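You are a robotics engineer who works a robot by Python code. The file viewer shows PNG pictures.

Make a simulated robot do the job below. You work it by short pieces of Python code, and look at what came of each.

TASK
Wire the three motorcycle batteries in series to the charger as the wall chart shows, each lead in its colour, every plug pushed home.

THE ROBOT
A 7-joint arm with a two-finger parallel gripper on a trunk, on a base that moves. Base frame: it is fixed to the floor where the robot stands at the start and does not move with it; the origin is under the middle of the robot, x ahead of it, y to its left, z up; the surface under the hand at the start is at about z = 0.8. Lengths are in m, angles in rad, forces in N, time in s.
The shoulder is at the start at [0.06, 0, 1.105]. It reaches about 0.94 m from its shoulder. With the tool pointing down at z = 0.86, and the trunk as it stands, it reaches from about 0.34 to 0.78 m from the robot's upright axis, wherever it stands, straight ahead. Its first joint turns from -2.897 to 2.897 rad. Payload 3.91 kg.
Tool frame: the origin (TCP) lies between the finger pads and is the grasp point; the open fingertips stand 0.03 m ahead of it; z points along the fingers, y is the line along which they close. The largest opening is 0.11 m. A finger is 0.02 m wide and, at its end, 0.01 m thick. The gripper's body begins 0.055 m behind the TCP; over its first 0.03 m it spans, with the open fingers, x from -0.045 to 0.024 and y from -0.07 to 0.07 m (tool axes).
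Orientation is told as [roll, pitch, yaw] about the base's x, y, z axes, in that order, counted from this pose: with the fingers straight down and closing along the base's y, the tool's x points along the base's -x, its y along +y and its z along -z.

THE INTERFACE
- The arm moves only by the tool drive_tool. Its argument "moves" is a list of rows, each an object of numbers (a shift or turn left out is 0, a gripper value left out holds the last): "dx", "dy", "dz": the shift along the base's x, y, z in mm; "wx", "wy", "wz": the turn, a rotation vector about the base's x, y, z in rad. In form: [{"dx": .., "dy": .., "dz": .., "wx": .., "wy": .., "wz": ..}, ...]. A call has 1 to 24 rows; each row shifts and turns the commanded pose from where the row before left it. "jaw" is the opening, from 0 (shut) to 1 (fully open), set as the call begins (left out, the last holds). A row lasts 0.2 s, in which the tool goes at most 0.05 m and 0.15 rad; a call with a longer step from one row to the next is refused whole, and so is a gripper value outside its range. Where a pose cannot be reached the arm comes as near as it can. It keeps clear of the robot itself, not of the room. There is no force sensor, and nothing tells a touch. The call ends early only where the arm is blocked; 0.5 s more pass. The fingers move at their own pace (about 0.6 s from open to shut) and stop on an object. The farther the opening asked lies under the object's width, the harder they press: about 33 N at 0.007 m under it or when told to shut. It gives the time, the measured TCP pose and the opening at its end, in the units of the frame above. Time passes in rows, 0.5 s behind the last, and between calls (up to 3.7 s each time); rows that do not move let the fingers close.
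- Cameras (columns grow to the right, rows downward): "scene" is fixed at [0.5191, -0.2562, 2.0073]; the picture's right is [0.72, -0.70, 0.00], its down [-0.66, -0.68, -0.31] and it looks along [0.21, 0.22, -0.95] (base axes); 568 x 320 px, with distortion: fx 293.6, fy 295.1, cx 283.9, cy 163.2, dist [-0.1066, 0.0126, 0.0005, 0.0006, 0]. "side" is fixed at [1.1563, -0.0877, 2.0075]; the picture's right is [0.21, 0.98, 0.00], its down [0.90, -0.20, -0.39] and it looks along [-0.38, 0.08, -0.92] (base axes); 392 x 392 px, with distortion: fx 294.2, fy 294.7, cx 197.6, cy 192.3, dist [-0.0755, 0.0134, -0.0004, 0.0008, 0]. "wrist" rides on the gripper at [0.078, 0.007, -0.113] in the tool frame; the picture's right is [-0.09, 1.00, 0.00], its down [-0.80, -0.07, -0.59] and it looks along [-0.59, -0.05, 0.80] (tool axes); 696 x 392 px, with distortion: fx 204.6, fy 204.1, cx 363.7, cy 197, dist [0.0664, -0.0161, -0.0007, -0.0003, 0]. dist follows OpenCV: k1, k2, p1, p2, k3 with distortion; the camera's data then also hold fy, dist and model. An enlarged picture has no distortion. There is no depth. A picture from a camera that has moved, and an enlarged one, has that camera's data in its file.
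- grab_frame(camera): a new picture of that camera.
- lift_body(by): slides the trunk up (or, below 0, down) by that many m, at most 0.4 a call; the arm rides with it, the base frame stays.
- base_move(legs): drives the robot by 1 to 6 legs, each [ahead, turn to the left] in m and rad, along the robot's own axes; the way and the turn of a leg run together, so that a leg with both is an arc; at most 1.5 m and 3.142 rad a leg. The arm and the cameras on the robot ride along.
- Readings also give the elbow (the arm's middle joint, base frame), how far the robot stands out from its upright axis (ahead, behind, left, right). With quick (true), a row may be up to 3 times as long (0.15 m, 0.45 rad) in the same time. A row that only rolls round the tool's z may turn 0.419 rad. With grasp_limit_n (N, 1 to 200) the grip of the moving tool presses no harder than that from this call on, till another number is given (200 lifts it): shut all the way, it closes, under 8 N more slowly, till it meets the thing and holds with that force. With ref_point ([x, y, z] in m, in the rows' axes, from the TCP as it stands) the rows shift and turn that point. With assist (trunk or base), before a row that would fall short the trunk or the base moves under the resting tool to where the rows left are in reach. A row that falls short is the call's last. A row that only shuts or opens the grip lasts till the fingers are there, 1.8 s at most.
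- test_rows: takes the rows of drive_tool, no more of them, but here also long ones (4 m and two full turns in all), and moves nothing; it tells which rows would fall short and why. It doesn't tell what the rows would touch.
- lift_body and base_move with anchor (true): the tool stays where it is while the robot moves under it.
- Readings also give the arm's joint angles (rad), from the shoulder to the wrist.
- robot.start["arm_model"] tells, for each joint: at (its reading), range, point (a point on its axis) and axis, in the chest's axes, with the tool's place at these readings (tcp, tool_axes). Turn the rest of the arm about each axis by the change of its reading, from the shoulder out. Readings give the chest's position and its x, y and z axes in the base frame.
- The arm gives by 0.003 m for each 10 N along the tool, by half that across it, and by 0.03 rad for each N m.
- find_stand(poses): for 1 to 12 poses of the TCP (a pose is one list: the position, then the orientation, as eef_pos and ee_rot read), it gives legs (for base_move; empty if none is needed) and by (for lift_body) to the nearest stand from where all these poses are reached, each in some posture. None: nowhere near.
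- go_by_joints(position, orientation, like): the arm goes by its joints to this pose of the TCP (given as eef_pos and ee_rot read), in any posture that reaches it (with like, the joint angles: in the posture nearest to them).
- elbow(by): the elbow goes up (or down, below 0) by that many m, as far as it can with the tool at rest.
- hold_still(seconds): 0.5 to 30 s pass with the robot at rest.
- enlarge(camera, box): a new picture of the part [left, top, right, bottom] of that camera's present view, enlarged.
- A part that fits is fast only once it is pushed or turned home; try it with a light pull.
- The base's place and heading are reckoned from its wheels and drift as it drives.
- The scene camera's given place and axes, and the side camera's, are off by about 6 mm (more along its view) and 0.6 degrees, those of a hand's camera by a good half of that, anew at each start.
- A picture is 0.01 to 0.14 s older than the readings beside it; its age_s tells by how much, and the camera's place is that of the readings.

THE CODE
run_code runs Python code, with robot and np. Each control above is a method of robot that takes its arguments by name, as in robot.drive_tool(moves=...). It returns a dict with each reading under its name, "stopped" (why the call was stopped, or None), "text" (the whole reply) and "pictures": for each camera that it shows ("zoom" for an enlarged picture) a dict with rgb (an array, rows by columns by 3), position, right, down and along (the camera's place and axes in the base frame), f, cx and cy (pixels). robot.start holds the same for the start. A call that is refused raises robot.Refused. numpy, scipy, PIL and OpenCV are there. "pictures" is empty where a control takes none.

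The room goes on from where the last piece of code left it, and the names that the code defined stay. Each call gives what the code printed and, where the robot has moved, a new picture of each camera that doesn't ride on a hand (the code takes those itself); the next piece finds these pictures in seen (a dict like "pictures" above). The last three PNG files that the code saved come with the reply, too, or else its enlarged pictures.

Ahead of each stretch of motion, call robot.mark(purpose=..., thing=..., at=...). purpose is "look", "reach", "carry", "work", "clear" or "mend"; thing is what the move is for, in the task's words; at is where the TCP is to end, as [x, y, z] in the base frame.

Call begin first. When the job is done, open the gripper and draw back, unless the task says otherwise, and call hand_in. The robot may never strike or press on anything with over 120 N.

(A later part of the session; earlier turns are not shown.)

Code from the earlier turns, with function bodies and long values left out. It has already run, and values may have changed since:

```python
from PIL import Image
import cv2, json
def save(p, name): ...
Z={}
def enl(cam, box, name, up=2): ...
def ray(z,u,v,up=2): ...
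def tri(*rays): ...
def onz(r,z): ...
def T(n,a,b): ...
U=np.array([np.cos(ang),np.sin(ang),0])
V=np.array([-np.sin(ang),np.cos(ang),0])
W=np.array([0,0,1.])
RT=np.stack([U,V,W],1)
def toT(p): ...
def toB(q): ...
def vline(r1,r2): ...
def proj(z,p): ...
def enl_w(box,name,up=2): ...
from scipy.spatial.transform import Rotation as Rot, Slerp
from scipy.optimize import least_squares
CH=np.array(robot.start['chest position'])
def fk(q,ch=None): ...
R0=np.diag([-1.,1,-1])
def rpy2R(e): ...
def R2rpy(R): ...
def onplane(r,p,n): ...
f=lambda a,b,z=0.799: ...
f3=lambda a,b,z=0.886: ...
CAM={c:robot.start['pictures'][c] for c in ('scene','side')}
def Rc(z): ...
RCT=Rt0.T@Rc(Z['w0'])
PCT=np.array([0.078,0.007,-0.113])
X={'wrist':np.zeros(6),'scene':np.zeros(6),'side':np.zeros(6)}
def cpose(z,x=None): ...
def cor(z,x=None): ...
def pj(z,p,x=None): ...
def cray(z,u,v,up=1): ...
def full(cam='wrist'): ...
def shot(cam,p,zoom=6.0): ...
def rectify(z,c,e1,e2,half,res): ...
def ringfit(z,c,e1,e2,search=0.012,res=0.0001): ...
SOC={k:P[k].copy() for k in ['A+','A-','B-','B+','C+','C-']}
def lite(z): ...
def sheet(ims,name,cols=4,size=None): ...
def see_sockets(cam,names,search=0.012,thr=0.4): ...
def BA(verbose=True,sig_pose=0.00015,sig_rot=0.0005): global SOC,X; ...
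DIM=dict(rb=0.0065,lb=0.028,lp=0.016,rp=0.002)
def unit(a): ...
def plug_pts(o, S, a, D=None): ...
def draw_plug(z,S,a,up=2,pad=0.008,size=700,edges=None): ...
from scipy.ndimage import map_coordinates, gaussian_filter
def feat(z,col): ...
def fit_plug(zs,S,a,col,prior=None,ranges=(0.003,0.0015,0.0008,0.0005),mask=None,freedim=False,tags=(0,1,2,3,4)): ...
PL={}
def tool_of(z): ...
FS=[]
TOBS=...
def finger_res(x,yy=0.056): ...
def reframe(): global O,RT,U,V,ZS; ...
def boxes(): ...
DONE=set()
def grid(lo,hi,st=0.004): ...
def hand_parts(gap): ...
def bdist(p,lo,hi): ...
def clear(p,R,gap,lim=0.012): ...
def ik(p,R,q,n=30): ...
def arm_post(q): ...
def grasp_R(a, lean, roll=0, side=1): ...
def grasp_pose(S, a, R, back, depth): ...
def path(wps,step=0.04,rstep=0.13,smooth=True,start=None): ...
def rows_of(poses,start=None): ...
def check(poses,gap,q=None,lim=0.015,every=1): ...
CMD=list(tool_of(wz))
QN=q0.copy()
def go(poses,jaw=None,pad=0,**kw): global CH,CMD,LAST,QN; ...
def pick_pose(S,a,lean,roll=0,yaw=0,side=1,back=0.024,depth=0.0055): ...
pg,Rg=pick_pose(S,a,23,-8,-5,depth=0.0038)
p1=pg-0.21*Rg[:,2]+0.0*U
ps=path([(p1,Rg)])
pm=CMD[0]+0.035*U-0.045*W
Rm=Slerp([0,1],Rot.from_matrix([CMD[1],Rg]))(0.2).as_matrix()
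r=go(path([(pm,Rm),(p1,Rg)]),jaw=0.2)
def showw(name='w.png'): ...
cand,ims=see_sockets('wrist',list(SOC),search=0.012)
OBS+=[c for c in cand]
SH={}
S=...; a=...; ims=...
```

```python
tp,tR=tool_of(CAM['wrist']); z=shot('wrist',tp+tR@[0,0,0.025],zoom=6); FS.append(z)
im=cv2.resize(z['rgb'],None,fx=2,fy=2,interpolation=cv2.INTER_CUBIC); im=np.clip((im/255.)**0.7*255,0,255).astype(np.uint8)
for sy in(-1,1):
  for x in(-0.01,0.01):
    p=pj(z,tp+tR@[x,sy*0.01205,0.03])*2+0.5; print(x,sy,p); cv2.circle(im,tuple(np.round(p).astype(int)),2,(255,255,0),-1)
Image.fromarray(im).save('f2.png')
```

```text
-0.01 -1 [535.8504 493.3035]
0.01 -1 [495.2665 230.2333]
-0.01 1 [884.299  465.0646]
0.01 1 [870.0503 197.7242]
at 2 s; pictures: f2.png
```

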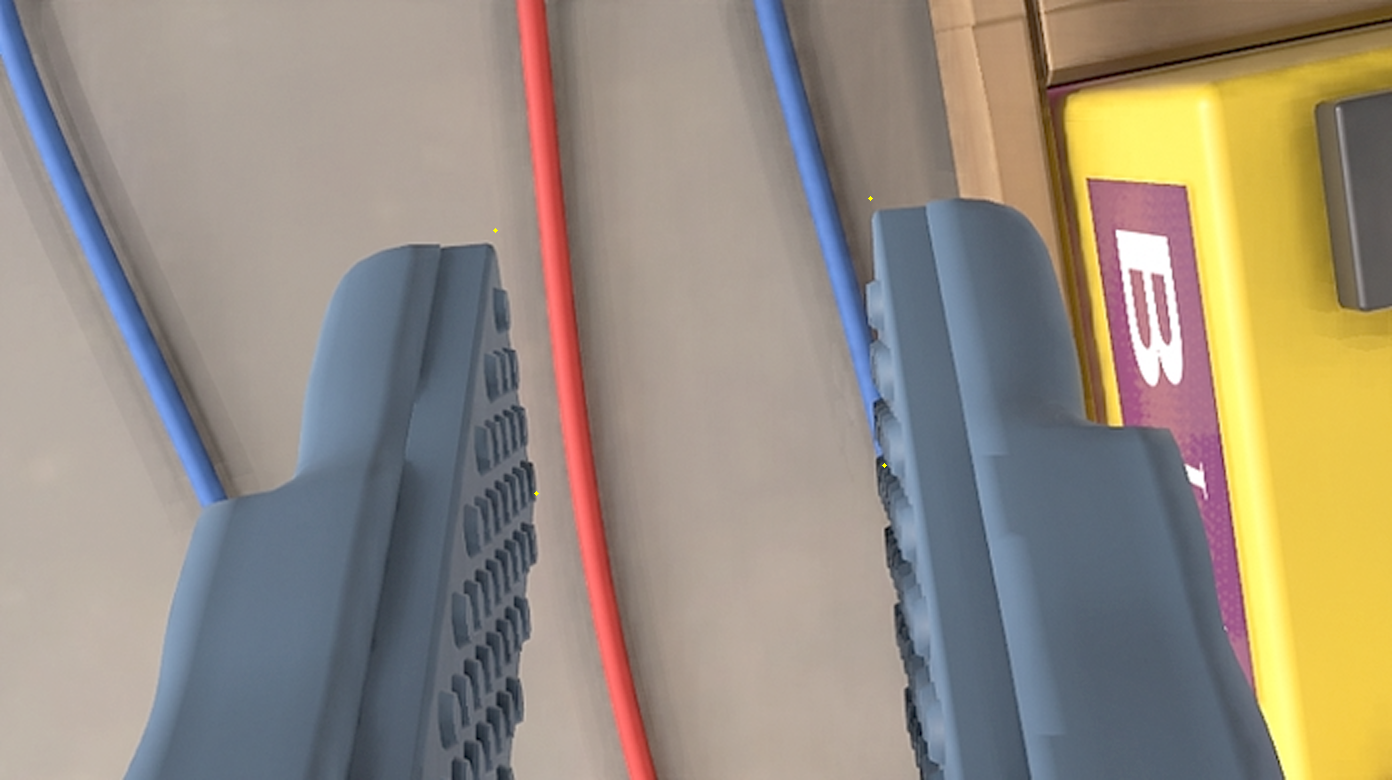

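```python
TOBS=[(z,(fx,sy,0.0549),px) for z,(fx,sy),px in TOBS]+[(lite(FS[2]),(0.01,-1,0.01105),(491,243)),(lite(FS[2]),(0.01,1,0.01105),(874,211))]
def finger_res(x,fp):
    r=[]
    for z,(fx,sy,g),px in TOBS:
        tp,tR=tool_of(z); r.append((pj(z,tp+tR@[np.sign(fx)*(0.01+fp[1]),sy*(g+0.001+fp[0]),0.03+fp[2]],x)-((np.array(px)+0.5)/2-0.5))/z['f']*165)
    return np.array(r)
def BA(verbose=True,sig_pose=0.00008,sig_rot=0.0002):
    global X,SOC,FP
    names=list(SOC); cams=['wrist','scene','side']
    key=lambda z:(z['cam'],)+tuple(np.round(np.r_[z['position'],z['along'],z['right']],4))
    views=sorted({key(z) for _,z,_ in OBS if z['cam']=='wrist'})
    x0=np.r_[np.concatenate([X[c] for c in cams]),np.concatenate([SOC[k] for k in names]),np.zeros(6*len(views)+3)]
    sg={'wrist':np.r_[[0.003]*3,[0.006]*3],'scene':np.r_[0.005,0.005,0.01,[0.008]*3],'side':np.r_[0.005,0.005,0.01,[0.008]*3]}
    n0=18+3*len(names)
    oi=[cams.index(z['cam']) for _,z,_ in OBS]; ov=np.array([views.index(key(z)) if z['cam']=='wrist' else -1 for _,z,_ in OBS]); ok_=[names.index(k) for k,_,_ in OBS]
    RR=np.array([Rc(z) for _,z,_ in OBS]); PP=np.array([z['position'] for _,z,_ in OBS]); FF=np.array([z['f'] for _,z,_ in OBS]); NN=np.array([(px-[z['cx'],z['cy']])/z['f'] for _,z,px in OBS])
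    def res(x,raw=False):
        xc=x[:18].reshape(3,6)[oi]+np.r_[x[n0:-3].reshape(-1,6),np.zeros((1,6))][ov]; p=x[18:n0].reshape(-1,3)[ok_]
        c=Rot.from_rotvec(xc[:,3:]).inv().apply(np.einsum('nji,nj->ni',RR,p-PP)-xc[:,:3]); d=np.linalg.norm(c,axis=1)
        e=c[:,:2]/c[:,2:]-NN
        if raw: return e*c[:,2:]*1000
        r=[e/np.maximum(0.35/FF,0.00007/d)[:,None]]
        r+= [x[6*i:6*i+6]/sg[c] for i,c in enumerate(cams)]
        zs=np.array([x[18+3*names.index(k)+2] for k in ['A+','A-','B-','B+','C+','C-']]); r.append((zs-zs.mean())/0.0001)
        r.append([(x[18+3*names.index('ch+')+2]-x[18+3*names.index('ch-')+2])/0.0002])
        r.append((x[n0:-3].reshape(-1,6)/np.r_[[sig_pose]*3,[sig_rot]*3]).ravel())
        r.append(finger_res(x[:6],x[-3:])/0.2); r.append(x[-3:]/[0.001,0.0005,0.0004])
        return np.concatenate([np.ravel(a) for a in r])
    s=least_squares(res,x0,x_scale=0.001,loss='soft_l1',f_scale=2)
    C=np.linalg.inv(s.jac.T@s.jac); sd=np.sqrt(np.diag(C)); FP=s.x[-3:]
    for i,c in enumerate(cams):
        X[c]=s.x[6*i:6*i+6].copy()
        if verbose and (i==0 or verbose>1): print(c,np.round(X[c]*1000,2),'sd',np.round(sd[6*i:6*i+6]*1000,2))
    for i,k in enumerate(names):
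        SOC[k]=s.x[18+3*i:][:3].copy()
        if verbose>1: print(k,toT(SOC[k]),'sd',np.round(sd[18+3*i:][:3]*1000,2))
    rr=res(s.x,True)
    if verbose: print('rms mm',round(np.sqrt((rr**2).mean()),3),'max',round(np.abs(rr).max(),3),OBS[int(np.abs(rr).max(1).argmax())][0],'view offs',np.round(np.abs(s.x[n0:-3].reshape(-1,6)).max(0)*1000,2),'finger',FP*1000)
    reframe()
BA(2); print(finger_res(X['wrist'],FP))
ims=[]
for nm,col in [('blu1 L','blue'),('red L','red'),('blu2 L','blue')]:
    S,a=PL[nm]; zw=Z['w2']; zw['cam']='wrist'; zs=SH[nm]+[zw]
    S,a,inf=fit_plug(zs,S,a,col,prior=lambda S,a:[a[2]/0.02],freedim=True); PL[nm]=(S,a); print(nm,toT(S),RT.T@a,inf,ZS-S[2])
```

```text
wrist [-0.93 -1.25  2.53  2.69  3.59  2.  ] sd [0.16 0.26 0.64 0.77 0.9  1.47]
scene [ 0.11 -1.31  0.39  4.11 -0.54 -6.67] sd [3.92 4.29 2.34 3.6  3.41 1.76]
side [ 0.81 -0.36  0.69 -0.73 -1.   -7.03] sd [4.33 4.13 3.72 3.45 3.65 2.55]
A+ [-0.0006 -0.0001  0.8941] sd [0.26 0.3  0.58]
A- [0.0794 0.0002 0.8941] sd [0.25 0.26 0.59]
B- [0.1344 0.0004 0.8941] sd [0.27 0.26 0.59]
B+ [0.2143 0.0007 0.8941] sd [0.35 0.31 0.59]
C+ [0.2693 0.0009 0.8941] sd [0.41 0.4  0.59]
C- [0.3493 0.0012 0.8941] sd [0.51 0.49 0.6 ]
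ch+ [0.0511 0.0851 0.9387] sd [0.36 0.3  0.56]
ch- [0.2309 0.0908 0.9388] sd [0.44 0.39 0.58]
rms mm 0.04 max 0.104 A- view offs [0.01 0.01 0.   0.02 0.01 0.03] finger [ 0.1447 -0.2454 -0.1081]
[[-0.0137 -0.0036]
 [ 0.0084  0.0447]
 [ 0.0628 -0.1286]
 [-0.1734 -0.0526]
 [ 0.0069  0.0524]
 [ 0.0686  0.0619]]
blu1 L [ 0.0315 -0.0608  0.8072] [-0.9992  0.0145 -0.0384] {'sd': array([0.04, 0.05, 0.22, 0.17, 0.16, 0.02, 0.06, 0.13]), 'D': {'rb': np.float64(0.006567223456361136), 'lb': np.float64(0.027188360266381696), 'lp': np.float64(0.015857442790465557), 'rp': 0.002}, 'rms': 1.1287343341252472} 0.08683309092338953
red L [ 0.0108 -0.091   0.8068] [-0.9989  0.0141 -0.044 ] {'sd': array([0.03, 0.04, 0.21, 0.15, 0.17, 0.02, 0.06, 0.15]), 'D': {'rb': np.float64(0.006274240399913107), 'lb': np.float64(0.027379238440763756), 'lp': np.float64(0.014503065189210029), 'rp': 0.002}, 'rms': 1.0274209292608472} 0.08726812222061897
blu2 L [ 0.0405 -0.1684  0.8074] [-0.9973 -0.0732 -0.0003] {'sd': array([0.03, 0.04, 0.17, 0.1 , 0.16, 0.02, 0.05, 0.12]), 'D': {'rb': np.float64(0.00639915936084292), 'lb': np.float64(0.027263143966051808), 'lp': np.float64(0.015802009377825946), 'rp': 0.002}, 'rms': 0.9662206273133654} 0.0866707089252533
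at 2 s; pictures: none, as the robot has not moved
```

```python
S=PL['blu1 L'][0].copy(); S[2]=0.8077; a=unit(-U+0.012*V)
pg,Rg=pick_pose(S,a,23,-8,-5,depth=0.0038)
p2=pg-0.03*Rg[:,2]
ps=path([(p2,Rg)]); check(ps,0.022,lim=0.01)
r=go(ps)
showw()
cand,ims=see_sockets('wrist',['A+','A-','ch+'],search=0.006); sheet(ims,'rings.png',8,180)
z=shot('wrist',S-0.008*a,zoom=5); SH['blu1 L'].append(z); Image.fromarray(z['rgb']).resize((1392,784),Image.LANCZOS).save('z.png')
```

```text
0 [ 0.13  -0.1    1.012] [ -9  30  -2 104  27  59  29] rack 0.147 {}
1 [ 0.116 -0.094  0.979] [-10  33  -1 107  28  54  28] rack 0.141 {}
2 [ 0.102 -0.087  0.945] [-11  36   1 108  30  49  27] rack 0.136 {}
3 [ 0.089 -0.08   0.911] [-11  39   2 109  32  45  25] rack 0.131 {}
4 [ 0.075 -0.074  0.878] [-12  43   3 110  33  40  24] rack 0.127 {}
5 [ 0.069 -0.071  0.862] [-12  45   4 110  34  38  23] rack 0.126 {}
t 4.0 tcp [ 0.0663 -0.071   0.8613] err mm [-2.61 -0.12 -1.22] rot mrad [-0.4 -1.6 -3.2] gap 0.0221 q [-12  45   4 110  34  38  24] rack 0.126 chest z 1.1052
wrist A+ [ 0.03 -0.78  0.  ] 0.75
wrist A- [-0.87 -0.66  0.  ] 0.71
at 4 s; pictures: scene, side, w.png, rings.png, z.png
```

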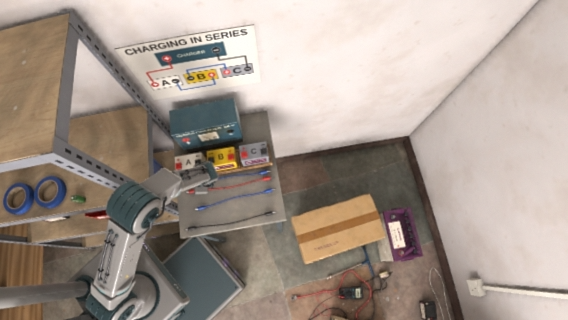

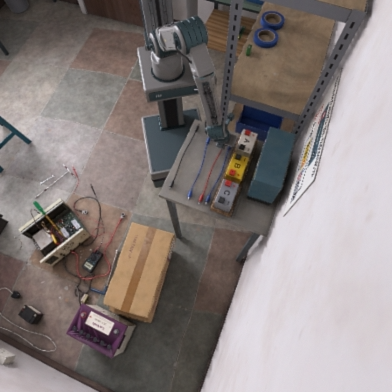

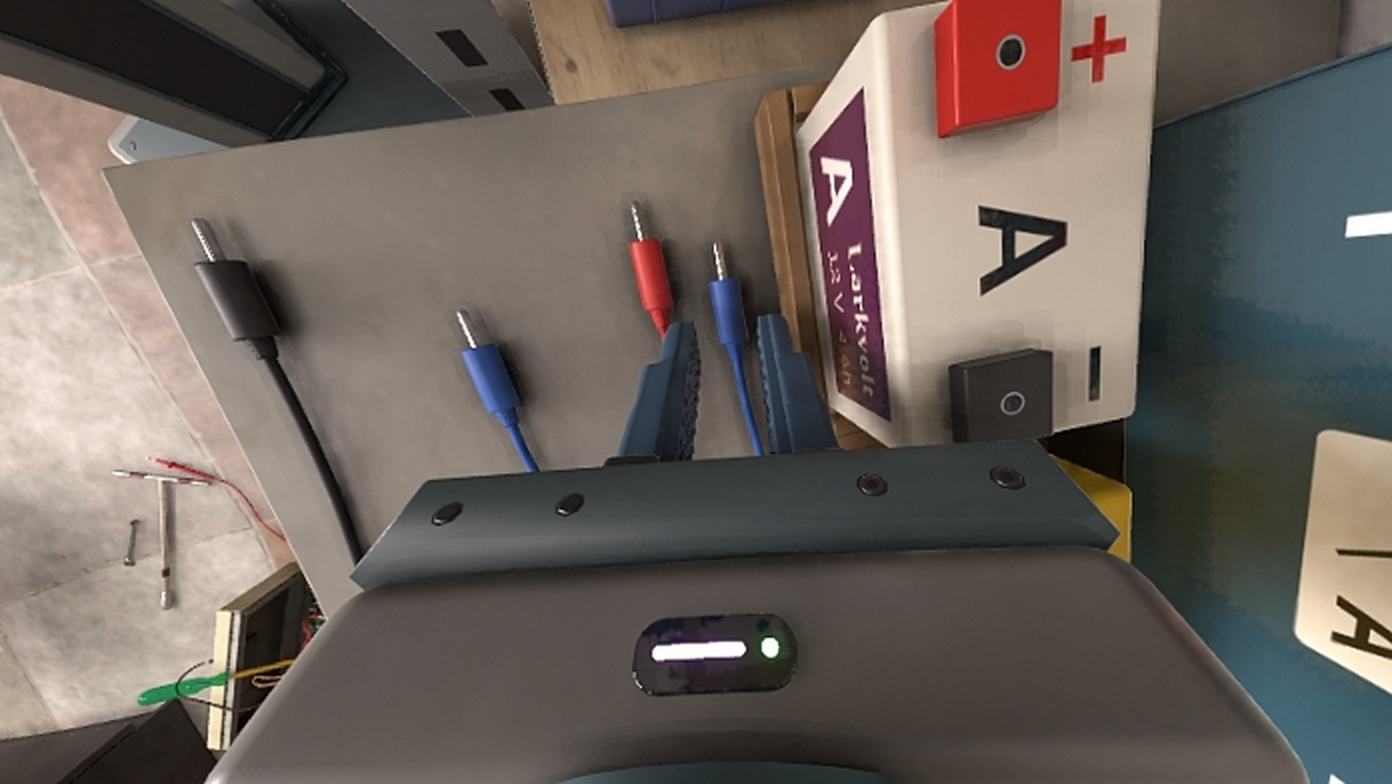

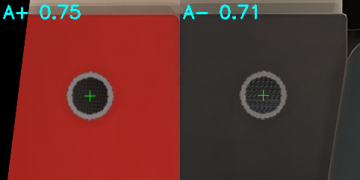

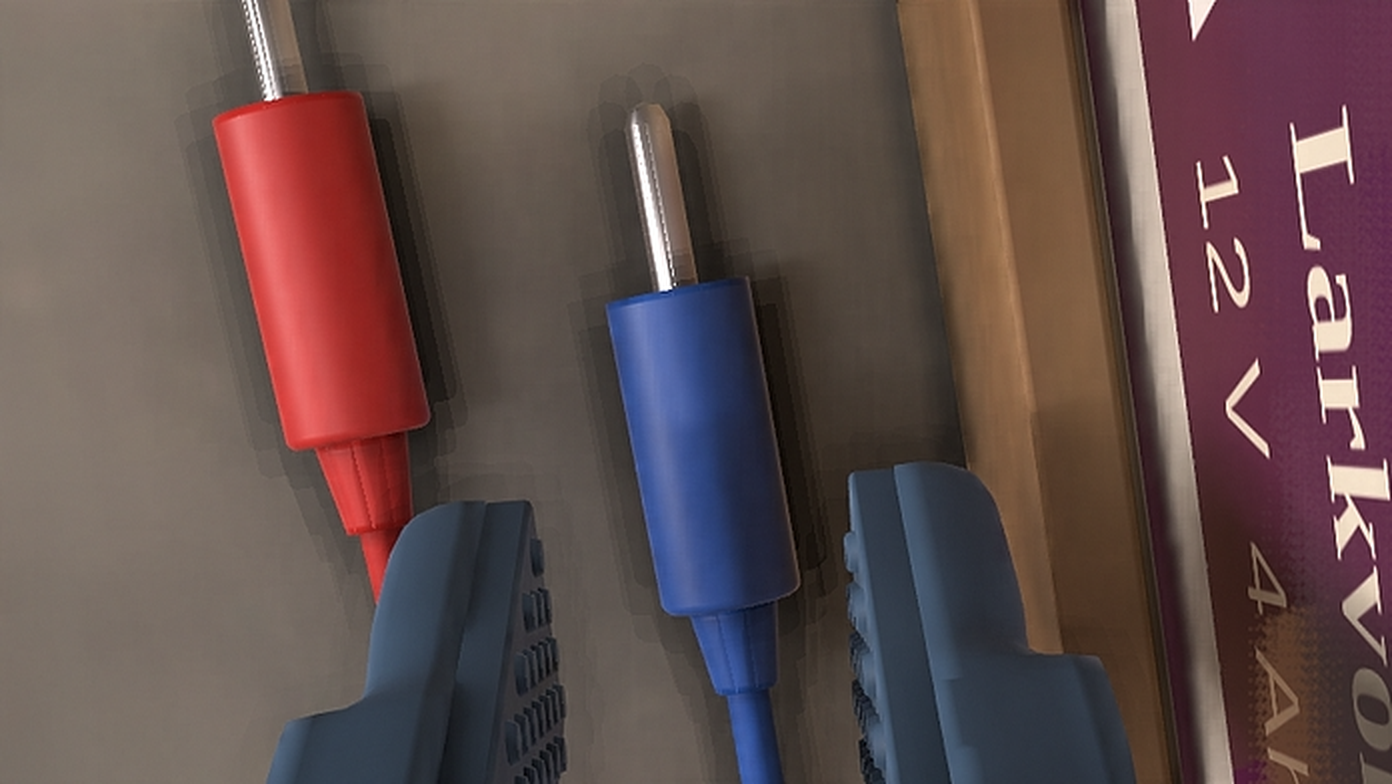

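```python
OBS+=cand; BA(2)
def plug_pts(o,S,a,D=None):
    D=D or DIM
    w=o-S; al=w@a; e1=w-al*a; d=np.linalg.norm(e1); e1/=d; e2=np.cross(a,e1)
    pts=[];out=[];tag=[]
    for r0,s0,s1,n,tg in [(D['rb'],-D['lb']+0.003,-0.0015,12,0),(D['rp'],0.003,D['lp']-0.003,8,1)]:
        for sg in(1,-1):
            for s in np.linspace(s0,s1,n):
                r=r0+(D['tp']*s/D['lb'] if tg==0 else 0); c=r/d; nn=c*e1+sg*np.sqrt(1-c*c)*e2
                pts.append(S+s*a+r*nn); out.append(nn); tag.append(tg)
    for s,sgn,tg in [(0,1,2),(-D['lb'],-1,3)]:
        facing=((o-S-s*a)@a)*sgn>0
        for ph in np.r_[np.linspace(-1.15,-0.5 if tg==2 else -0.85,4),np.linspace(0.5 if tg==2 else 0.85,1.15,4)]:
            nn=(-1 if facing else 1)*np.cos(ph)*e1+np.sin(ph)*e2
            p=S+s*a+(D['rb']-(0.0002 if tg==2 else D['tp']+0.0005))*nn; t=np.cross(a,nn); m=unit(np.cross(p-o,t)); m*=np.sign(m@(sgn*a))
            pts.append(p); out.append(m); tag.append(tg)
    c=S+(D['lp']-D['rp'])*a; v=unit(c-o); b1=unit(a-(a@v)*v); b2=np.cross(v,b1)
    for ph in np.linspace(-1.1,1.1,7):
        nn=np.cos(ph)*b1+np.sin(ph)*b2; pts.append(c+D['rp']*nn); out.append(nn); tag.append(4)
    return np.array(pts),np.array(out),np.array(tag)
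DIM=dict(rb=0.0064,lb=0.0277,lp=0.016,rp=0.002,tp=0.0003)
def feat(z,col):
    im=z['rgb'].astype(np.float32); r,g,b=im[...,0],im[...,1],im[...,2]; s=r+g+b+30
    if col=='blue': f=(b-r)
    elif col=='red': f=(r-g)
    else: f=-np.log(s)
    return gaussian_filter(f,0.7), gaussian_filter(np.log(s),0.7)
def fit_plug(zs,S,a,col,prior=None,ranges=(0.003,0.0015,0.0008,0.0005),mask=None,freedim=False,tags=(0,1,2,3,4)):
    F=[feat(z,col) for z in zs]; S=np.array(S,float); a=unit(a); D=dict(DIM)
    for rg in ranges:
        M=[]
        for z,(f,L) in zip(zs,F):
            o,_=cpose(z); pts,out,tag=plug_pts(o,S,a,D); px=pj(z,pts); n=pj(z,pts+1e-4*out)-px; sc=np.linalg.norm(n,axis=1)/1e-4; n/=np.linalg.norm(n,axis=1)[:,None]
            t=np.linspace(-1,1,61)[None]*np.minimum(rg,np.where((tag==1),0.0006,1))[:,None]*sc[:,None]; xy=px[:,None]+t[...,None]*n[:,None]
            g=-np.gradient(map_coordinates(f,[xy[...,1],xy[...,0]],order=1,mode='nearest'),axis=1)
            gl=np.abs(np.gradient(map_coordinates(L,[xy[...,1],xy[...,0]],order=1,mode='nearest'),axis=1))
            pin=(tag==1)|(tag==4); g[pin]=gl[pin]
            g=gaussian_filter(g,(0,1.5)); i=g.argmax(1); e=xy[np.arange(len(i)),i]
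            ok=(i>0)&(i<60)&(px>2).all(1)&(px<np.array(z['rgb'].shape[1::-1])-3).all(1)&np.isin(tag,tags)
            if rg>0.001: ok&=~pin
            if mask is not None: ok&=mask(z,o,pts)
            wgt=np.where(pin,0.3,1.0)*ok/np.maximum(0.4,0.00007*sc)
            M.append((z,o,e,n,wgt))
        b1=unit(np.cross(a,[0.3,0.5,0.81])); b2=np.cross(a,b1)
        def unpack(x):
            DD=dict(D)
            if freedim: DD['rb']+=x[5]; DD['lb']+=x[6]; DD['lp']+=x[7]; DD['tp']+=x[8]
            return S+x[:3],unit(a+x[3]*b1*50+x[4]*b2*50),DD
        def res(x):
            S_,a_,DD=unpack(x); r=[]
            for z,o,e,n,wgt in M: r.append(((pj(z,plug_pts(o,S_,a_,DD)[0])-e)*n).sum(1)*wgt)
            r.append(x/0.01)
            if prior: r.append(np.ravel(prior(S_,a_)))
            return np.concatenate(r)
        nd=sum(len(m[4]) for m in M)
        def res2(x):
            r=res(x); r[:nd]=np.sign(r[:nd])*np.sqrt(4*np.log1p(r[:nd]**2/4)); return r
        s=least_squares(res2,np.zeros(9 if freedim else 5),x_scale=0.0005)
        S,a,D=unpack(s.x)
    sd=np.sqrt(np.diag(np.linalg.inv(s.jac.T@s.jac)))
    return S,a,dict(sd=np.round(sd*1000,2),D={k:round(float(v)*1000,2) for k,v in D.items()} if freedim else '',rms=round(float(np.sqrt((s.fun[:nd]**2).mean())),2))
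for nm in('red L','blu2 L'): SH[nm].append(shot('wrist',PL[nm][0]-0.008*PL[nm][1],zoom=5))
ims=[]
for nm,col in [('blu1 L','blue'),('red L','red'),('blu2 L','blue')]:
    S,a=PL[nm]; zs=SH[nm]+[Z['w2']]
    S,a,inf=fit_plug(zs,S,a,col,prior=lambda S,a:[a[2]/0.01],freedim=True); PL[nm]=(S,a); print(nm,toT(S),RT.T@a,inf,ZS-S[2])
    ims.append(draw_plug(SH[nm][-1],S,a,size=700))
sheet(ims,'plugs.png',3)
zf=CAM['wrist']
print('tray edge',[toT(onz(cray(SH['blu1 L'][-1],*px,up=2),0.8015)) for px in[(898,5),(965,440)]],[toT(onz(cray(SH['blu1 L'][-1],*px,up=2),0.819)) for px in[(975,5),(1030,400)]])
print('batt edge',[toT(onz(cray(zf,*px,up=2),ZS-0.0095)) for px in[(872,40),(893,420)]])
```

```text
wrist [-0.88 -0.86  1.81  2.82  3.42  1.97] sd [0.16 0.28 0.59 0.56 0.91 1.37]
scene [ 1.2  -1.09 -2.88  4.43 -0.51 -6.79] sd [3.94 4.29 2.09 3.59 3.42 1.73]
side [ 0.34  0.79 -2.96 -0.66 -0.86 -7.17] sd [4.32 4.14 3.54 3.45 3.63 2.54]
A+ [-0.0003  0.0003  0.8935] sd [0.25 0.24 0.59]
A- [0.08   0.0004 0.8935] sd [0.24 0.22 0.59]
B- [0.1352 0.0004 0.8935] sd [0.23 0.26 0.59]
B+ [0.2155 0.0004 0.8935] sd [0.27 0.33 0.59]
C+ [0.2705 0.0004 0.8935] sd [0.33 0.42 0.6 ]
C- [0.3508 0.0004 0.8935] sd [0.4  0.51 0.6 ]
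ch+ [0.0519 0.0855 0.9387] sd [0.35 0.28 0.58]
ch- [0.2323 0.0905 0.9387] sd [0.38 0.41 0.59]
rms mm 0.06 max 0.204 A+ view offs [0.03 0.05 0.1  0.05 0.09 0.09] finger [ 0.2249 -0.2396 -0.6079]
blu1 L [ 0.0315 -0.0612  0.8074] [-1.      0.0063  0.0047] {'sd': array([0.04, 0.04, 0.18, 0.12, 0.12, 0.03, 0.06, 0.1 , 0.05]), 'D': {'rb': 6.26, 'lb': 27.79, 'lp': 15.68, 'rp': 2.0, 'tp': -0.01}, 'rms': 0.89} 0.08615951883398765
red L [ 0.0106 -0.0911  0.8063] [-0.9998  0.004   0.0194] {'sd': array([0.03, 0.03, 0.13, 0.08, 0.11, 0.02, 0.04, 0.11, 0.04]), 'D': {'rb': 6.43, 'lb': 28.09, 'lp': 15.53, 'rp': 2.0, 'tp': -0.01}, 'rms': 0.8} 0.08718011109183799
blu2 L [ 0.0406 -0.169   0.8059] [-0.9972 -0.0749  0.0031] {'sd': array([0.02, 0.03, 0.08, 0.04, 0.09, 0.02, 0.04, 0.09, 0.05]), 'D': {'rb': 6.38, 'lb': 28.01, 'lp': 15.85, 'rp': 2.0, 'tp': 0.03}, 'rms': 0.93} 0.08765142983750251
tray edge [array([ 0.0108, -0.0362,  0.8015]), array([ 0.0498, -0.0361,  0.8015])] [array([ 0.0143, -0.034 ,  0.819 ]), array([ 0.0463, -0.0341,  0.819 ])]
batt edge [array([-0.0112, -0.0257,  0.884 ]), array([ 0.0815, -0.028 ,  0.884 ])]
at 4 s; pictures: plugs.png
```

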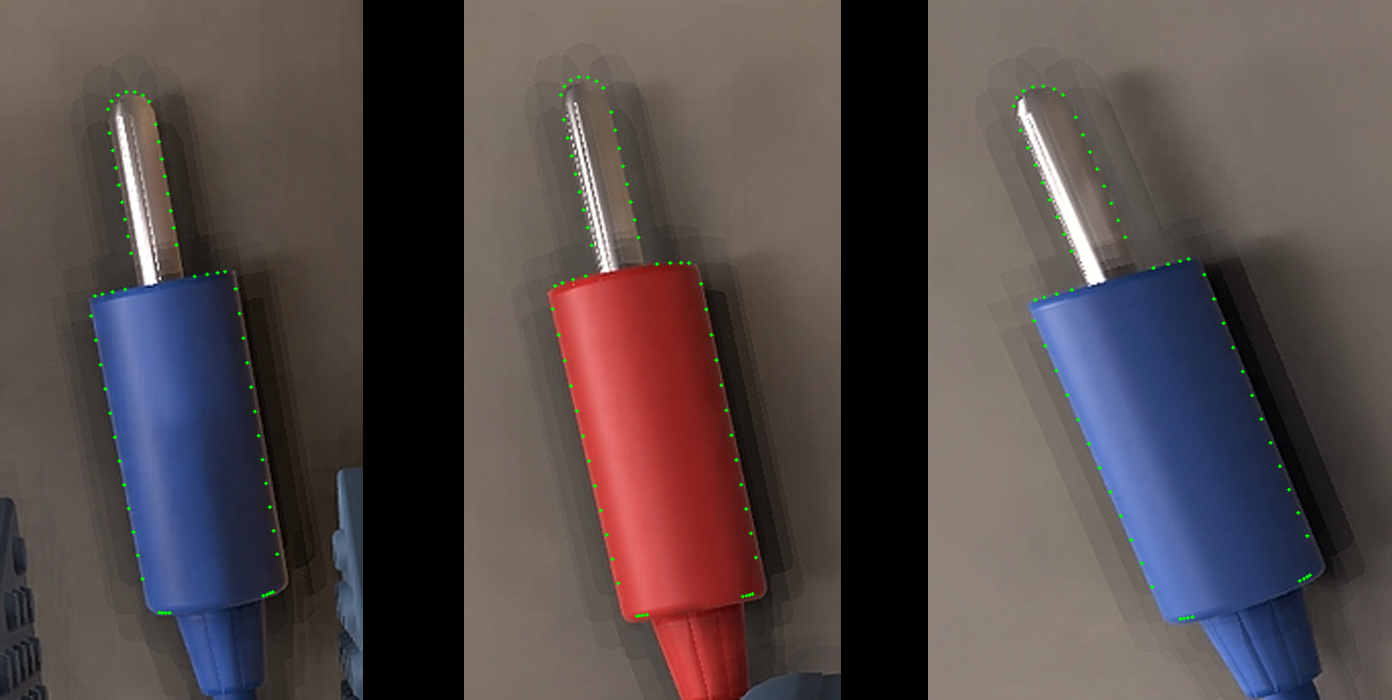

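```python
DIM=dict(rb=0.0064,lb=0.028,lp=0.0159,rp=0.002,tp=0.0)
ZT=0.800
def boxes():
    zt=ZT; B={'table':((-0.046,-0.277,zt-0.02),(0.398,0.232,zt)),'tray':((-0.03,-0.0365,zt),(0.38,0.06,zt+0.018)),
       'charger':((0.012,0.084,zt),(0.275,0.22,ZS+0.108)),'post':((-0.10,-0.165,0),(-0.056,-0.115,2.0)),'rack':((-0.5,-0.16,0),(-0.062,0.24,2.0))}
    for k,u in zip('ABC',(0,0.135,0.27)): B[k]=((u-0.0175,-0.026,zt),(u+0.0975,0.046,ZS-0.0095))
    for k in ['A+','A-','B-','B+','C+','C-']:
        q=toT(SOC[k]); B[k]=((q[0]-0.012,q[1]-0.012,ZS-0.01),(q[0]+0.012,q[1]+0.012,ZS))
        if k in DONE: B['plug'+k]=((q[0]-0.0065,q[1]-0.0065,ZS),(q[0]+0.0065,q[1]+0.0065,ZS+0.045))
    return B
def sync():
    global CMD
    CMD=list(tool_of(CAM['wrist']))
S=toB([0.0314,-0.0610,0.8065]); a=unit(-U+0.006*V); PL['blu1 L']=(S,a)
pg,Rg=pick_pose(S,a,23,-8,-5,depth=0.0038)
print(clear(pg,Rg,0.0187))
sync()
r=go(path([(pg+0.001*W,Rg)],step=0.012),jaw=0.17)
def zoomw(p=None,zoom=5,name='z.png'):
    if p is None: tp,tR=tool_of(CAM['wrist']); p=tp+tR@[0.008,0,0.028]
    z=shot('wrist',p,zoom=zoom); Image.fromarray(z['rgb']).resize((1392,784),Image.LANCZOS).save(name); return z
z=zoomw()
```

```text
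{'rail/A': np.float64(1.8), 'rail/B': np.float64(11.6), 'rail/A-': np.float64(6.8), 'fingers/table': np.float64(0.0), 'fingers/tray': np.float64(5.2)}
t 5.1 tcp [ 0.0599 -0.0663  0.8373] err mm [ 2.4  -0.27  2.39] rot mrad [-1.5 -0.5 -1.2] gap 0.0183 q [-12  48   5 109  35  35  23] rack 0.125 chest z 1.1052
at 5 s; pictures: scene, side, z.png
```

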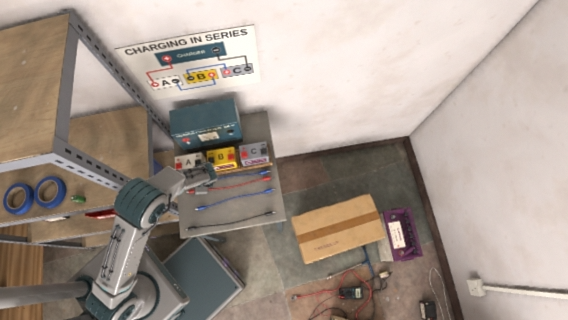

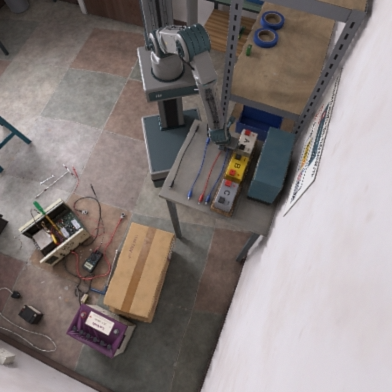

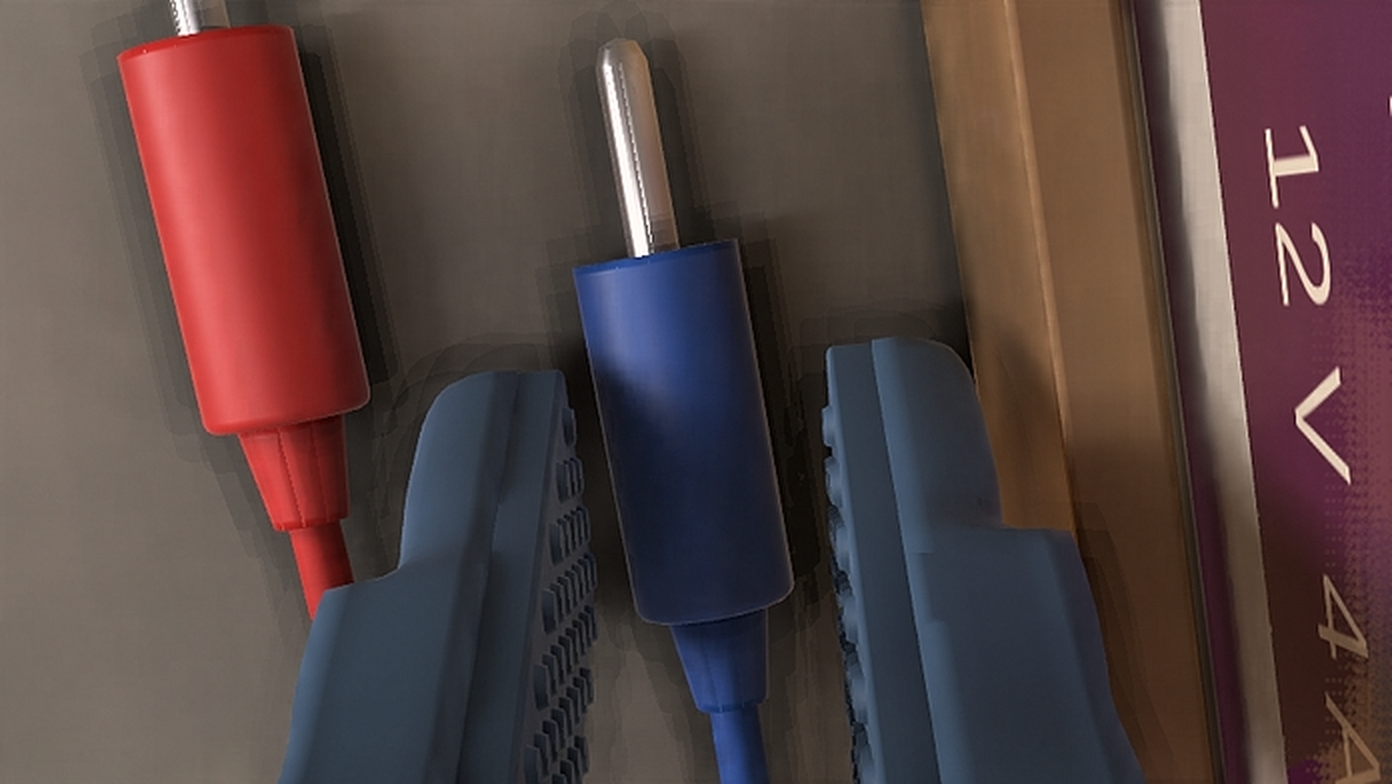

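```python
z=full(); tp,tR=tool_of(z); print(toT(tp),toT(LAST['eef_pos']),toT(fk(QN)[0]),toT(pg))
print(clear(tp,tR,0.0183))
zz=shot('wrist',S-0.008*a,zoom=5); S2,a2,inf=fit_plug([zz],S,a,'blue',prior=lambda S,a:[a[2]/0.003,(S[2]-0.8065)/0.0002],tags=(0,1,2,4)); print(toT(S2),RT.T@a2,inf)
o,ims=see_sockets('wrist',['A+','A-'],search=0.006)
showw()
enl('side',[200,110,265,175],'s10')
```

```text
[ 0.0599 -0.0663  0.8373] [ 0.0583 -0.0649  0.8359] [ 0.0597 -0.066   0.8361] [ 0.0575 -0.066   0.834 ]
{'rail/A': np.float64(5.0), 'rail/B': np.float64(10.6), 'rail/A-': np.float64(7.3), 'fingers/table': np.float64(3.5), 'fingers/tray': np.float64(5.7)}
[ 0.0318 -0.0622  0.8062] [-1.      0.003   0.0011] {'sd': array([0.03, 0.03, 0.18, 0.05, 0.05]), 'D': '', 'rms': 0.8}
wrist A+ [-0.4   0.78  0.  ] 0.76
wrist A- [1.61 0.76 0.  ] 0.59
s10 (392, 392, 3) 1757.3 -14.3 494.9
at 5 s; pictures: w.png, s10.png
```

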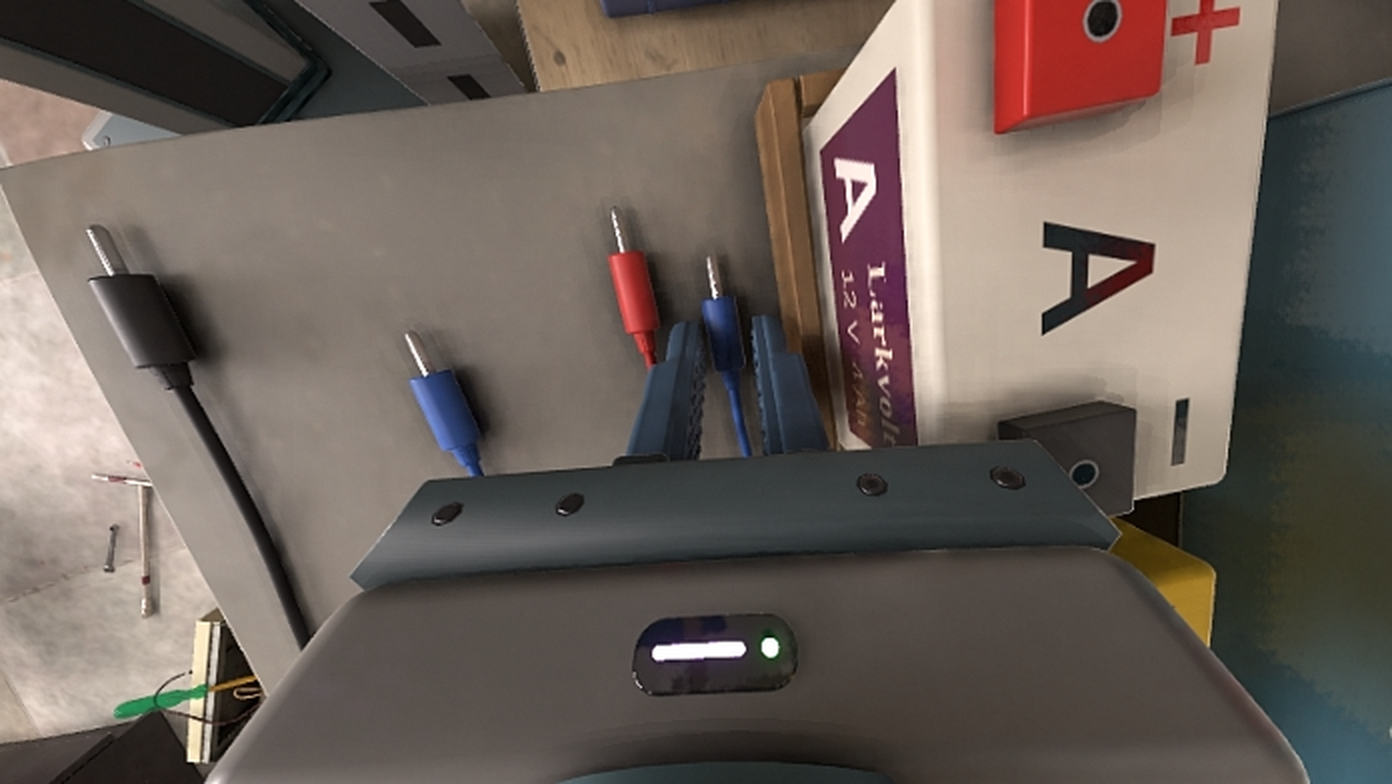

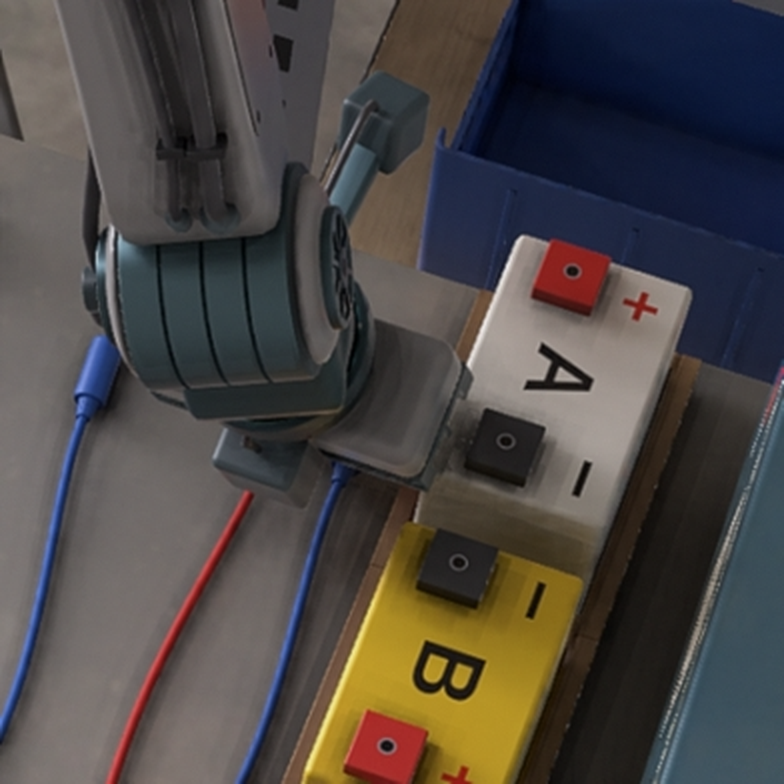

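```python
vkey=lambda z:tuple(np.round(np.r_[z['position'],z['along'],z['right']],4))
VW={}
def regview(z,tp,tR,sp=0.0004,sr=0.001):
    R=Rc(z); pr=np.r_[R.T@(tp+tR@PCT-z['position']),Rot.from_matrix(R.T@tR@RCT).as_rotvec()]
    VW[vkey(z)]=dict(prior=pr,off=pr.copy(),sig=np.r_[[sp]*3,[sr]*3])
def voff(z): return VW[vkey(z)]['off'] if z['cam']=='wrist' and vkey(z) in VW else np.zeros(6)
def cpose(z,x=None):
    x=X[z['cam']]+voff(z) if x is None else x
    R=Rc(z); return np.array(z['position'],float)+R@x[:3], R@Rot.from_rotvec(x[3:]).as_matrix()
def tool_est(z=None):
    z=z or CAM['wrist']; o=voff(z); R=Rc(z); tR=R@Rot.from_rotvec(o[3:]).as_matrix()@RCT.T
    return np.array(z['position'])+R@o[:3]-tR@PCT,tR
def fuse(z,r):
    a=tool_of(z); b=(np.array(r['eef_pos']),rpy2R(r['ee_rot'])); c=fk(np.array(r['joint angles']),np.array(r['chest position']))[:2]
    w=[0.3,0.3,0.4]; return sum(k*x[0] for k,x in zip(w,(a,b,c))), Rot.from_matrix([x[1] for x in(a,b,c)]).mean(w).as_matrix(), (a,b,c)
regview(Z['w0'],np.array([0.4088,0.1706,1.2867]),R0,0.0003,0.0007)
z1_=SH['blu1 L'][0]; regview(z1_,np.array([0.5147,0.1327,1.0299]),Rot.from_matrix([tool_of(z1_)[1],rpy2R([0.151,0.396,-0.63]),fk(np.array([-0.15,0.503,-0.035,1.791,0.452,1.087,0.518]))[1]]).mean().as_matrix())
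z2_=SH['blu1 L'][1]; m2=tool_of(z2_); Rg2=pick_pose(S,unit(-U+0.012*V),23,-8,-5)[1]
regview(z2_,0.5*(m2[0]+p2),Rot.from_matrix([m2[1],Rg2]).mean().as_matrix(),0.0008,0.002)
tp,tR,tri3=fuse(CAM['wrist'],LAST); regview(CAM['wrist'],tp,tR)
for x in tri3: print(toT(x[0]),Rot.from_matrix(x[1]@Rg.T).as_rotvec()*1000)
CMD=[p2+(pg+0.001*W-m2[0]),Rg@m2[1].T@Rg2]; print('chain',toT(CMD[0]),Rot.from_matrix(CMD[1]@Rg.T).as_rotvec()*1000)
OBS+=o[:1]
def BA(verbose=True):
    global X,SOC,FP
    names=list(SOC); cams=['wrist','scene','side']
    views=sorted({vkey(z) for _,z,_ in OBS if z['cam']=='wrist'})
    VP=np.array([VW[v]['prior'] for v in views]); VS=np.array([VW[v]['sig'] for v in views])
    x0=np.r_[np.concatenate([X[c] for c in cams]),np.concatenate([SOC[k] for k in names]),np.concatenate([VW[v]['off'] for v in views]),np.zeros(3)]
    sg={'wrist':np.r_[[0.003]*3,[0.006]*3],'scene':np.r_[0.005,0.005,0.01,[0.008]*3],'side':np.r_[0.005,0.005,0.01,[0.008]*3]}
    n0=18+3*len(names)
    oi=[cams.index(z['cam']) for _,z,_ in OBS]; ov=np.array([views.index(vkey(z)) if z['cam']=='wrist' else -1 for _,z,_ in OBS]); ok_=[names.index(k) for k,_,_ in OBS]
    RR=np.array([Rc(z) for _,z,_ in OBS]); PP=np.array([z['position'] for _,z,_ in OBS]); FF=np.array([z['f'] for _,z,_ in OBS]); NN=np.array([(px-[z['cx'],z['cy']])/z['f'] for _,z,px in OBS])
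    def res(x,raw=False):
        xc=x[:18].reshape(3,6)[oi]+np.r_[x[n0:-3].reshape(-1,6),np.zeros((1,6))][ov]; Q=x[18:n0].reshape(-1,3); p=Q[ok_]
        c=Rot.from_rotvec(xc[:,3:]).inv().apply(np.einsum('nji,nj->ni',RR,p-PP)-xc[:,:3]); d=np.linalg.norm(c,axis=1)
        e=c[:,:2]/c[:,2:]-NN
        if raw: return e*c[:,2:]*1000
        r=[e/np.maximum(0.35/FF,0.00007/d)[:,None]]
        r+= [x[6*i:6*i+6]/sg[c] for i,c in enumerate(cams)]
        zs=Q[:6,2]; r.append((zs-zs.mean())/0.0001)
        r.append([(Q[6,2]-Q[7,2])/0.0002])
        r.append(((x[n0:-3].reshape(-1,6)-VP)/VS).ravel())
        r.append(finger_res(x[:6],x[-3:])/0.2); r.append(x[-3:]/[0.001,0.0005,0.0004])
        return np.concatenate([np.ravel(a) for a in r])
    s=least_squares(res,x0,x_scale=0.001,loss='soft_l1',f_scale=2)
    C=np.linalg.inv(s.jac.T@s.jac); sd=np.sqrt(np.diag(C)); FP=s.x[-3:]
    for v,o_ in zip(views,s.x[n0:-3].reshape(-1,6)): VW[v]['off']=o_.copy()
    for i,c in enumerate(cams):
        X[c]=s.x[6*i:6*i+6].copy()
        if verbose and (i==0 or verbose>1): print(c,np.round(X[c]*1000,2),'sd',np.round(sd[6*i:6*i+6]*1000,2))
    for i,k in enumerate(names):
        SOC[k]=s.x[18+3*i:][:3].copy()
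        if verbose>1: print(k,toT(SOC[k]),'sd',np.round(sd[18+3*i:][:3]*1000,2))
    rr=res(s.x,True)
    if verbose: print('rms mm',round(np.sqrt((rr**2).mean()),3),'max',round(np.abs(rr).max(),3),OBS[int(np.abs(rr).max(1).argmax())][0],'view offs',np.round(np.abs(s.x[n0:-3].reshape(-1,6)-VP).max(0)*1000,2),'finger',FP*1000)
    reframe()
BA(2)
SH['blu1 L'].append(zz)
for nm,col in [('blu1 L','blue'),('red L','red'),('blu2 L','blue')]:
    S,a=PL[nm]; zs=SH[nm][:2]+[Z['w2']]
    S,a,inf=fit_plug(zs,S,a,col,prior=lambda S,a:[a[2]/0.003],freedim=True); PL[nm]=(S,a); print(nm,toT(S),RT.T@a,inf,ZS-S[2])
S,a=PL['blu1 L']; S2,a2,inf=fit_plug([zz],S,a,'blue',prior=lambda S_,a:[a[2]/0.003,(S_[2]-S[2])/0.0002],tags=(0,1,2,4)); print(toT(S2),RT.T@a2,inf)
tp,tR=tool_est(); print('tcp',toT(tp),'plug in tool',tR.T@(S2-tp),tR.T@a2,clear(tp,tR,0.0183))
```

```text
[ 0.0599 -0.0663  0.8373] [-1.4879  0.3897 -1.1892]
[ 0.0583 -0.0649  0.8359] [-1.477   1.9124  0.1078]
[ 0.0597 -0.066   0.8361] [-1.2953  2.6574 -0.1156]
chain [ 0.0601 -0.0659  0.8362] [1.2366 1.0808 3.3262]
wrist [-0.6  -1.06  2.72  4.09  1.66  1.61] sd [0.26 0.3  0.64 1.26 1.51 1.47]
scene [ 0.27 -1.25  0.33  3.68 -0.39 -6.09] sd [3.93 4.29 2.44 3.62 3.43 1.84]
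side [ 0.56 -0.14  0.53 -0.7  -1.23 -6.25] sd [4.32 4.14 3.88 3.47 3.65 2.64]
A+ [ 0.0004 -0.0005  0.8936] sd [0.39 0.47 0.8 ]
A- [ 0.0804 -0.0005  0.8936] sd [0.42 0.43 0.81]
B- [ 0.1354 -0.0006  0.8936] sd [0.45 0.44 0.81]
B+ [ 0.2154 -0.0006  0.8936] sd [0.55 0.48 0.81]
C+ [ 0.2704 -0.0007  0.8936] sd [0.63 0.54 0.81]
C- [ 0.3504 -0.0008  0.8936] sd [0.75 0.63 0.81]
ch+ [0.0524 0.0846 0.9382] sd [0.49 0.5  0.8 ]
ch- [0.2323 0.0894 0.9382] sd [0.65 0.55 0.81]
rms mm 0.037 max 0.099 ch+ view offs [0.68 0.44 0.55 0.94 0.47 0.44] finger [ 0.1146 -0.2609 -0.0735]
blu1 L [ 0.0314 -0.0612  0.8073] [-1.      0.0051  0.0007] {'sd': array([0.02, 0.03, 0.18, 0.05, 0.05, 0.03, 0.05, 0.1 , 0.05]), 'D': {'rb': 6.25, 'lb': 27.72, 'lp': 15.78, 'rp': 2.0, 'tp': -0.0}, 'rms': 0.88} 0.08627162277301936
red L [ 0.0107 -0.0911  0.8068] [-1.      0.0023  0.003 ] {'sd': array([0.03, 0.02, 0.11, 0.04, 0.05, 0.02, 0.04, 0.09, 0.04]), 'D': {'rb': 6.42, 'lb': 27.91, 'lp': 15.75, 'rp': 2.0, 'tp': 0.01}, 'rms': 0.85} 0.08678520688045688
blu2 L [ 0.0407 -0.1687  0.8066] [-0.9971 -0.0762  0.0053] {'sd': array([0.03, 0.03, 0.06, 0.03, 0.05, 0.02, 0.04, 0.09, 0.05]), 'D': {'rb': 6.38, 'lb': 27.95, 'lp': 15.79, 'rp': 2.0, 'tp': 0.04}, 'rms': 0.96} 0.087050904690673
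[ 0.0312 -0.0612  0.8069] [-1.      0.0067  0.0014] {'sd': array([0.03, 0.03, 0.19, 0.05, 0.05]), 'D': '', 'rms': 1.19}
tcp [ 0.0595 -0.0651  0.8363] plug in tool [ 0.0149 -0.0027  0.0381] [ 0.9221 -0.0853  0.3773] {'rail/A': np.float64(3.4), 'rail/B': np.float64(10.5), 'rail/A-': np.float64(6.0), 'fingers/table': np.float64(2.4), 'fingers/tray': np.float64(4.6)}
at 5 s; pictures: none, as the robot has not moved
```

```python
LOG=[]
def go(poses,jaw=None,pad=0,**kw):
    global CMD,QN,LAST,CH
    rows=rows_of(poses)+[{'dx':0.0}]*pad
    if jaw is not None: kw['jaw']=float(jaw)
    for i in range(0,len(rows),24):
        r=robot.drive_tool(moves=rows[i:i+24],**kw); LAST=r
        if r['stopped']: print('STOPPED',r['text']); break
    if poses and not r['stopped']: CMD=[poses[-1][0].copy(),poses[-1][1].copy()]
    QN=np.array(r['joint angles']); CH=np.array(r['chest position'])
    z=full(); tp,tR,three=fuse(z,r)
    if vkey(z) not in VW: regview(z,tp,tR)
    LOG.append((r['t'],CMD[0].copy(),CMD[1].copy(),three,vkey(z)))
    print('t',r['t'],'tcp',toT(tp),'err mm',np.round(RT.T@(tp-CMD[0])*1000,2),'rot mrad',np.round(RT.T@Rot.from_matrix(tR@CMD[1].T).as_rotvec()*1000,1),'gap',r['finger_gap'],'q',np.round(np.degrees(QN)).astype(int),'rack',arm_post(QN),'chest z',CH[2])
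    if r['stopped']: CMD=[tp,tR]
    return r
def nudge(d,w=None,n=1,**kw):
    d=np.asarray(d,float); w=np.zeros(3) if w is None else np.asarray(w,float)
    return go([(CMD[0]+d*k/n,Rot.from_rotvec(w*k/n).as_matrix()@CMD[1]) for k in range(1,n+1)],**kw)
nudge(-0.0027*W-0.0018*U-0.0005*V)
r=go([],jaw=0,pad=2)
z=zoomw()
```

```text
t 5.6 tcp [ 0.0578 -0.0654  0.8342] err mm [-0.19  0.37  0.7 ] rot mrad [-2.  -3.3 -5.5] gap 0.0182 q [-12  48   6 110  35  34  22] rack 0.125 chest z 1.1052
t 6.4 tcp [ 0.0579 -0.0651  0.8337] err mm [-0.1   0.71  0.26] rot mrad [ 0.5 -2.1  2.6] gap 0.0116 q [-12  48   6 110  35  35  22] rack 0.125 chest z 1.1051
at 6 s; pictures: scene, side, z.png
```

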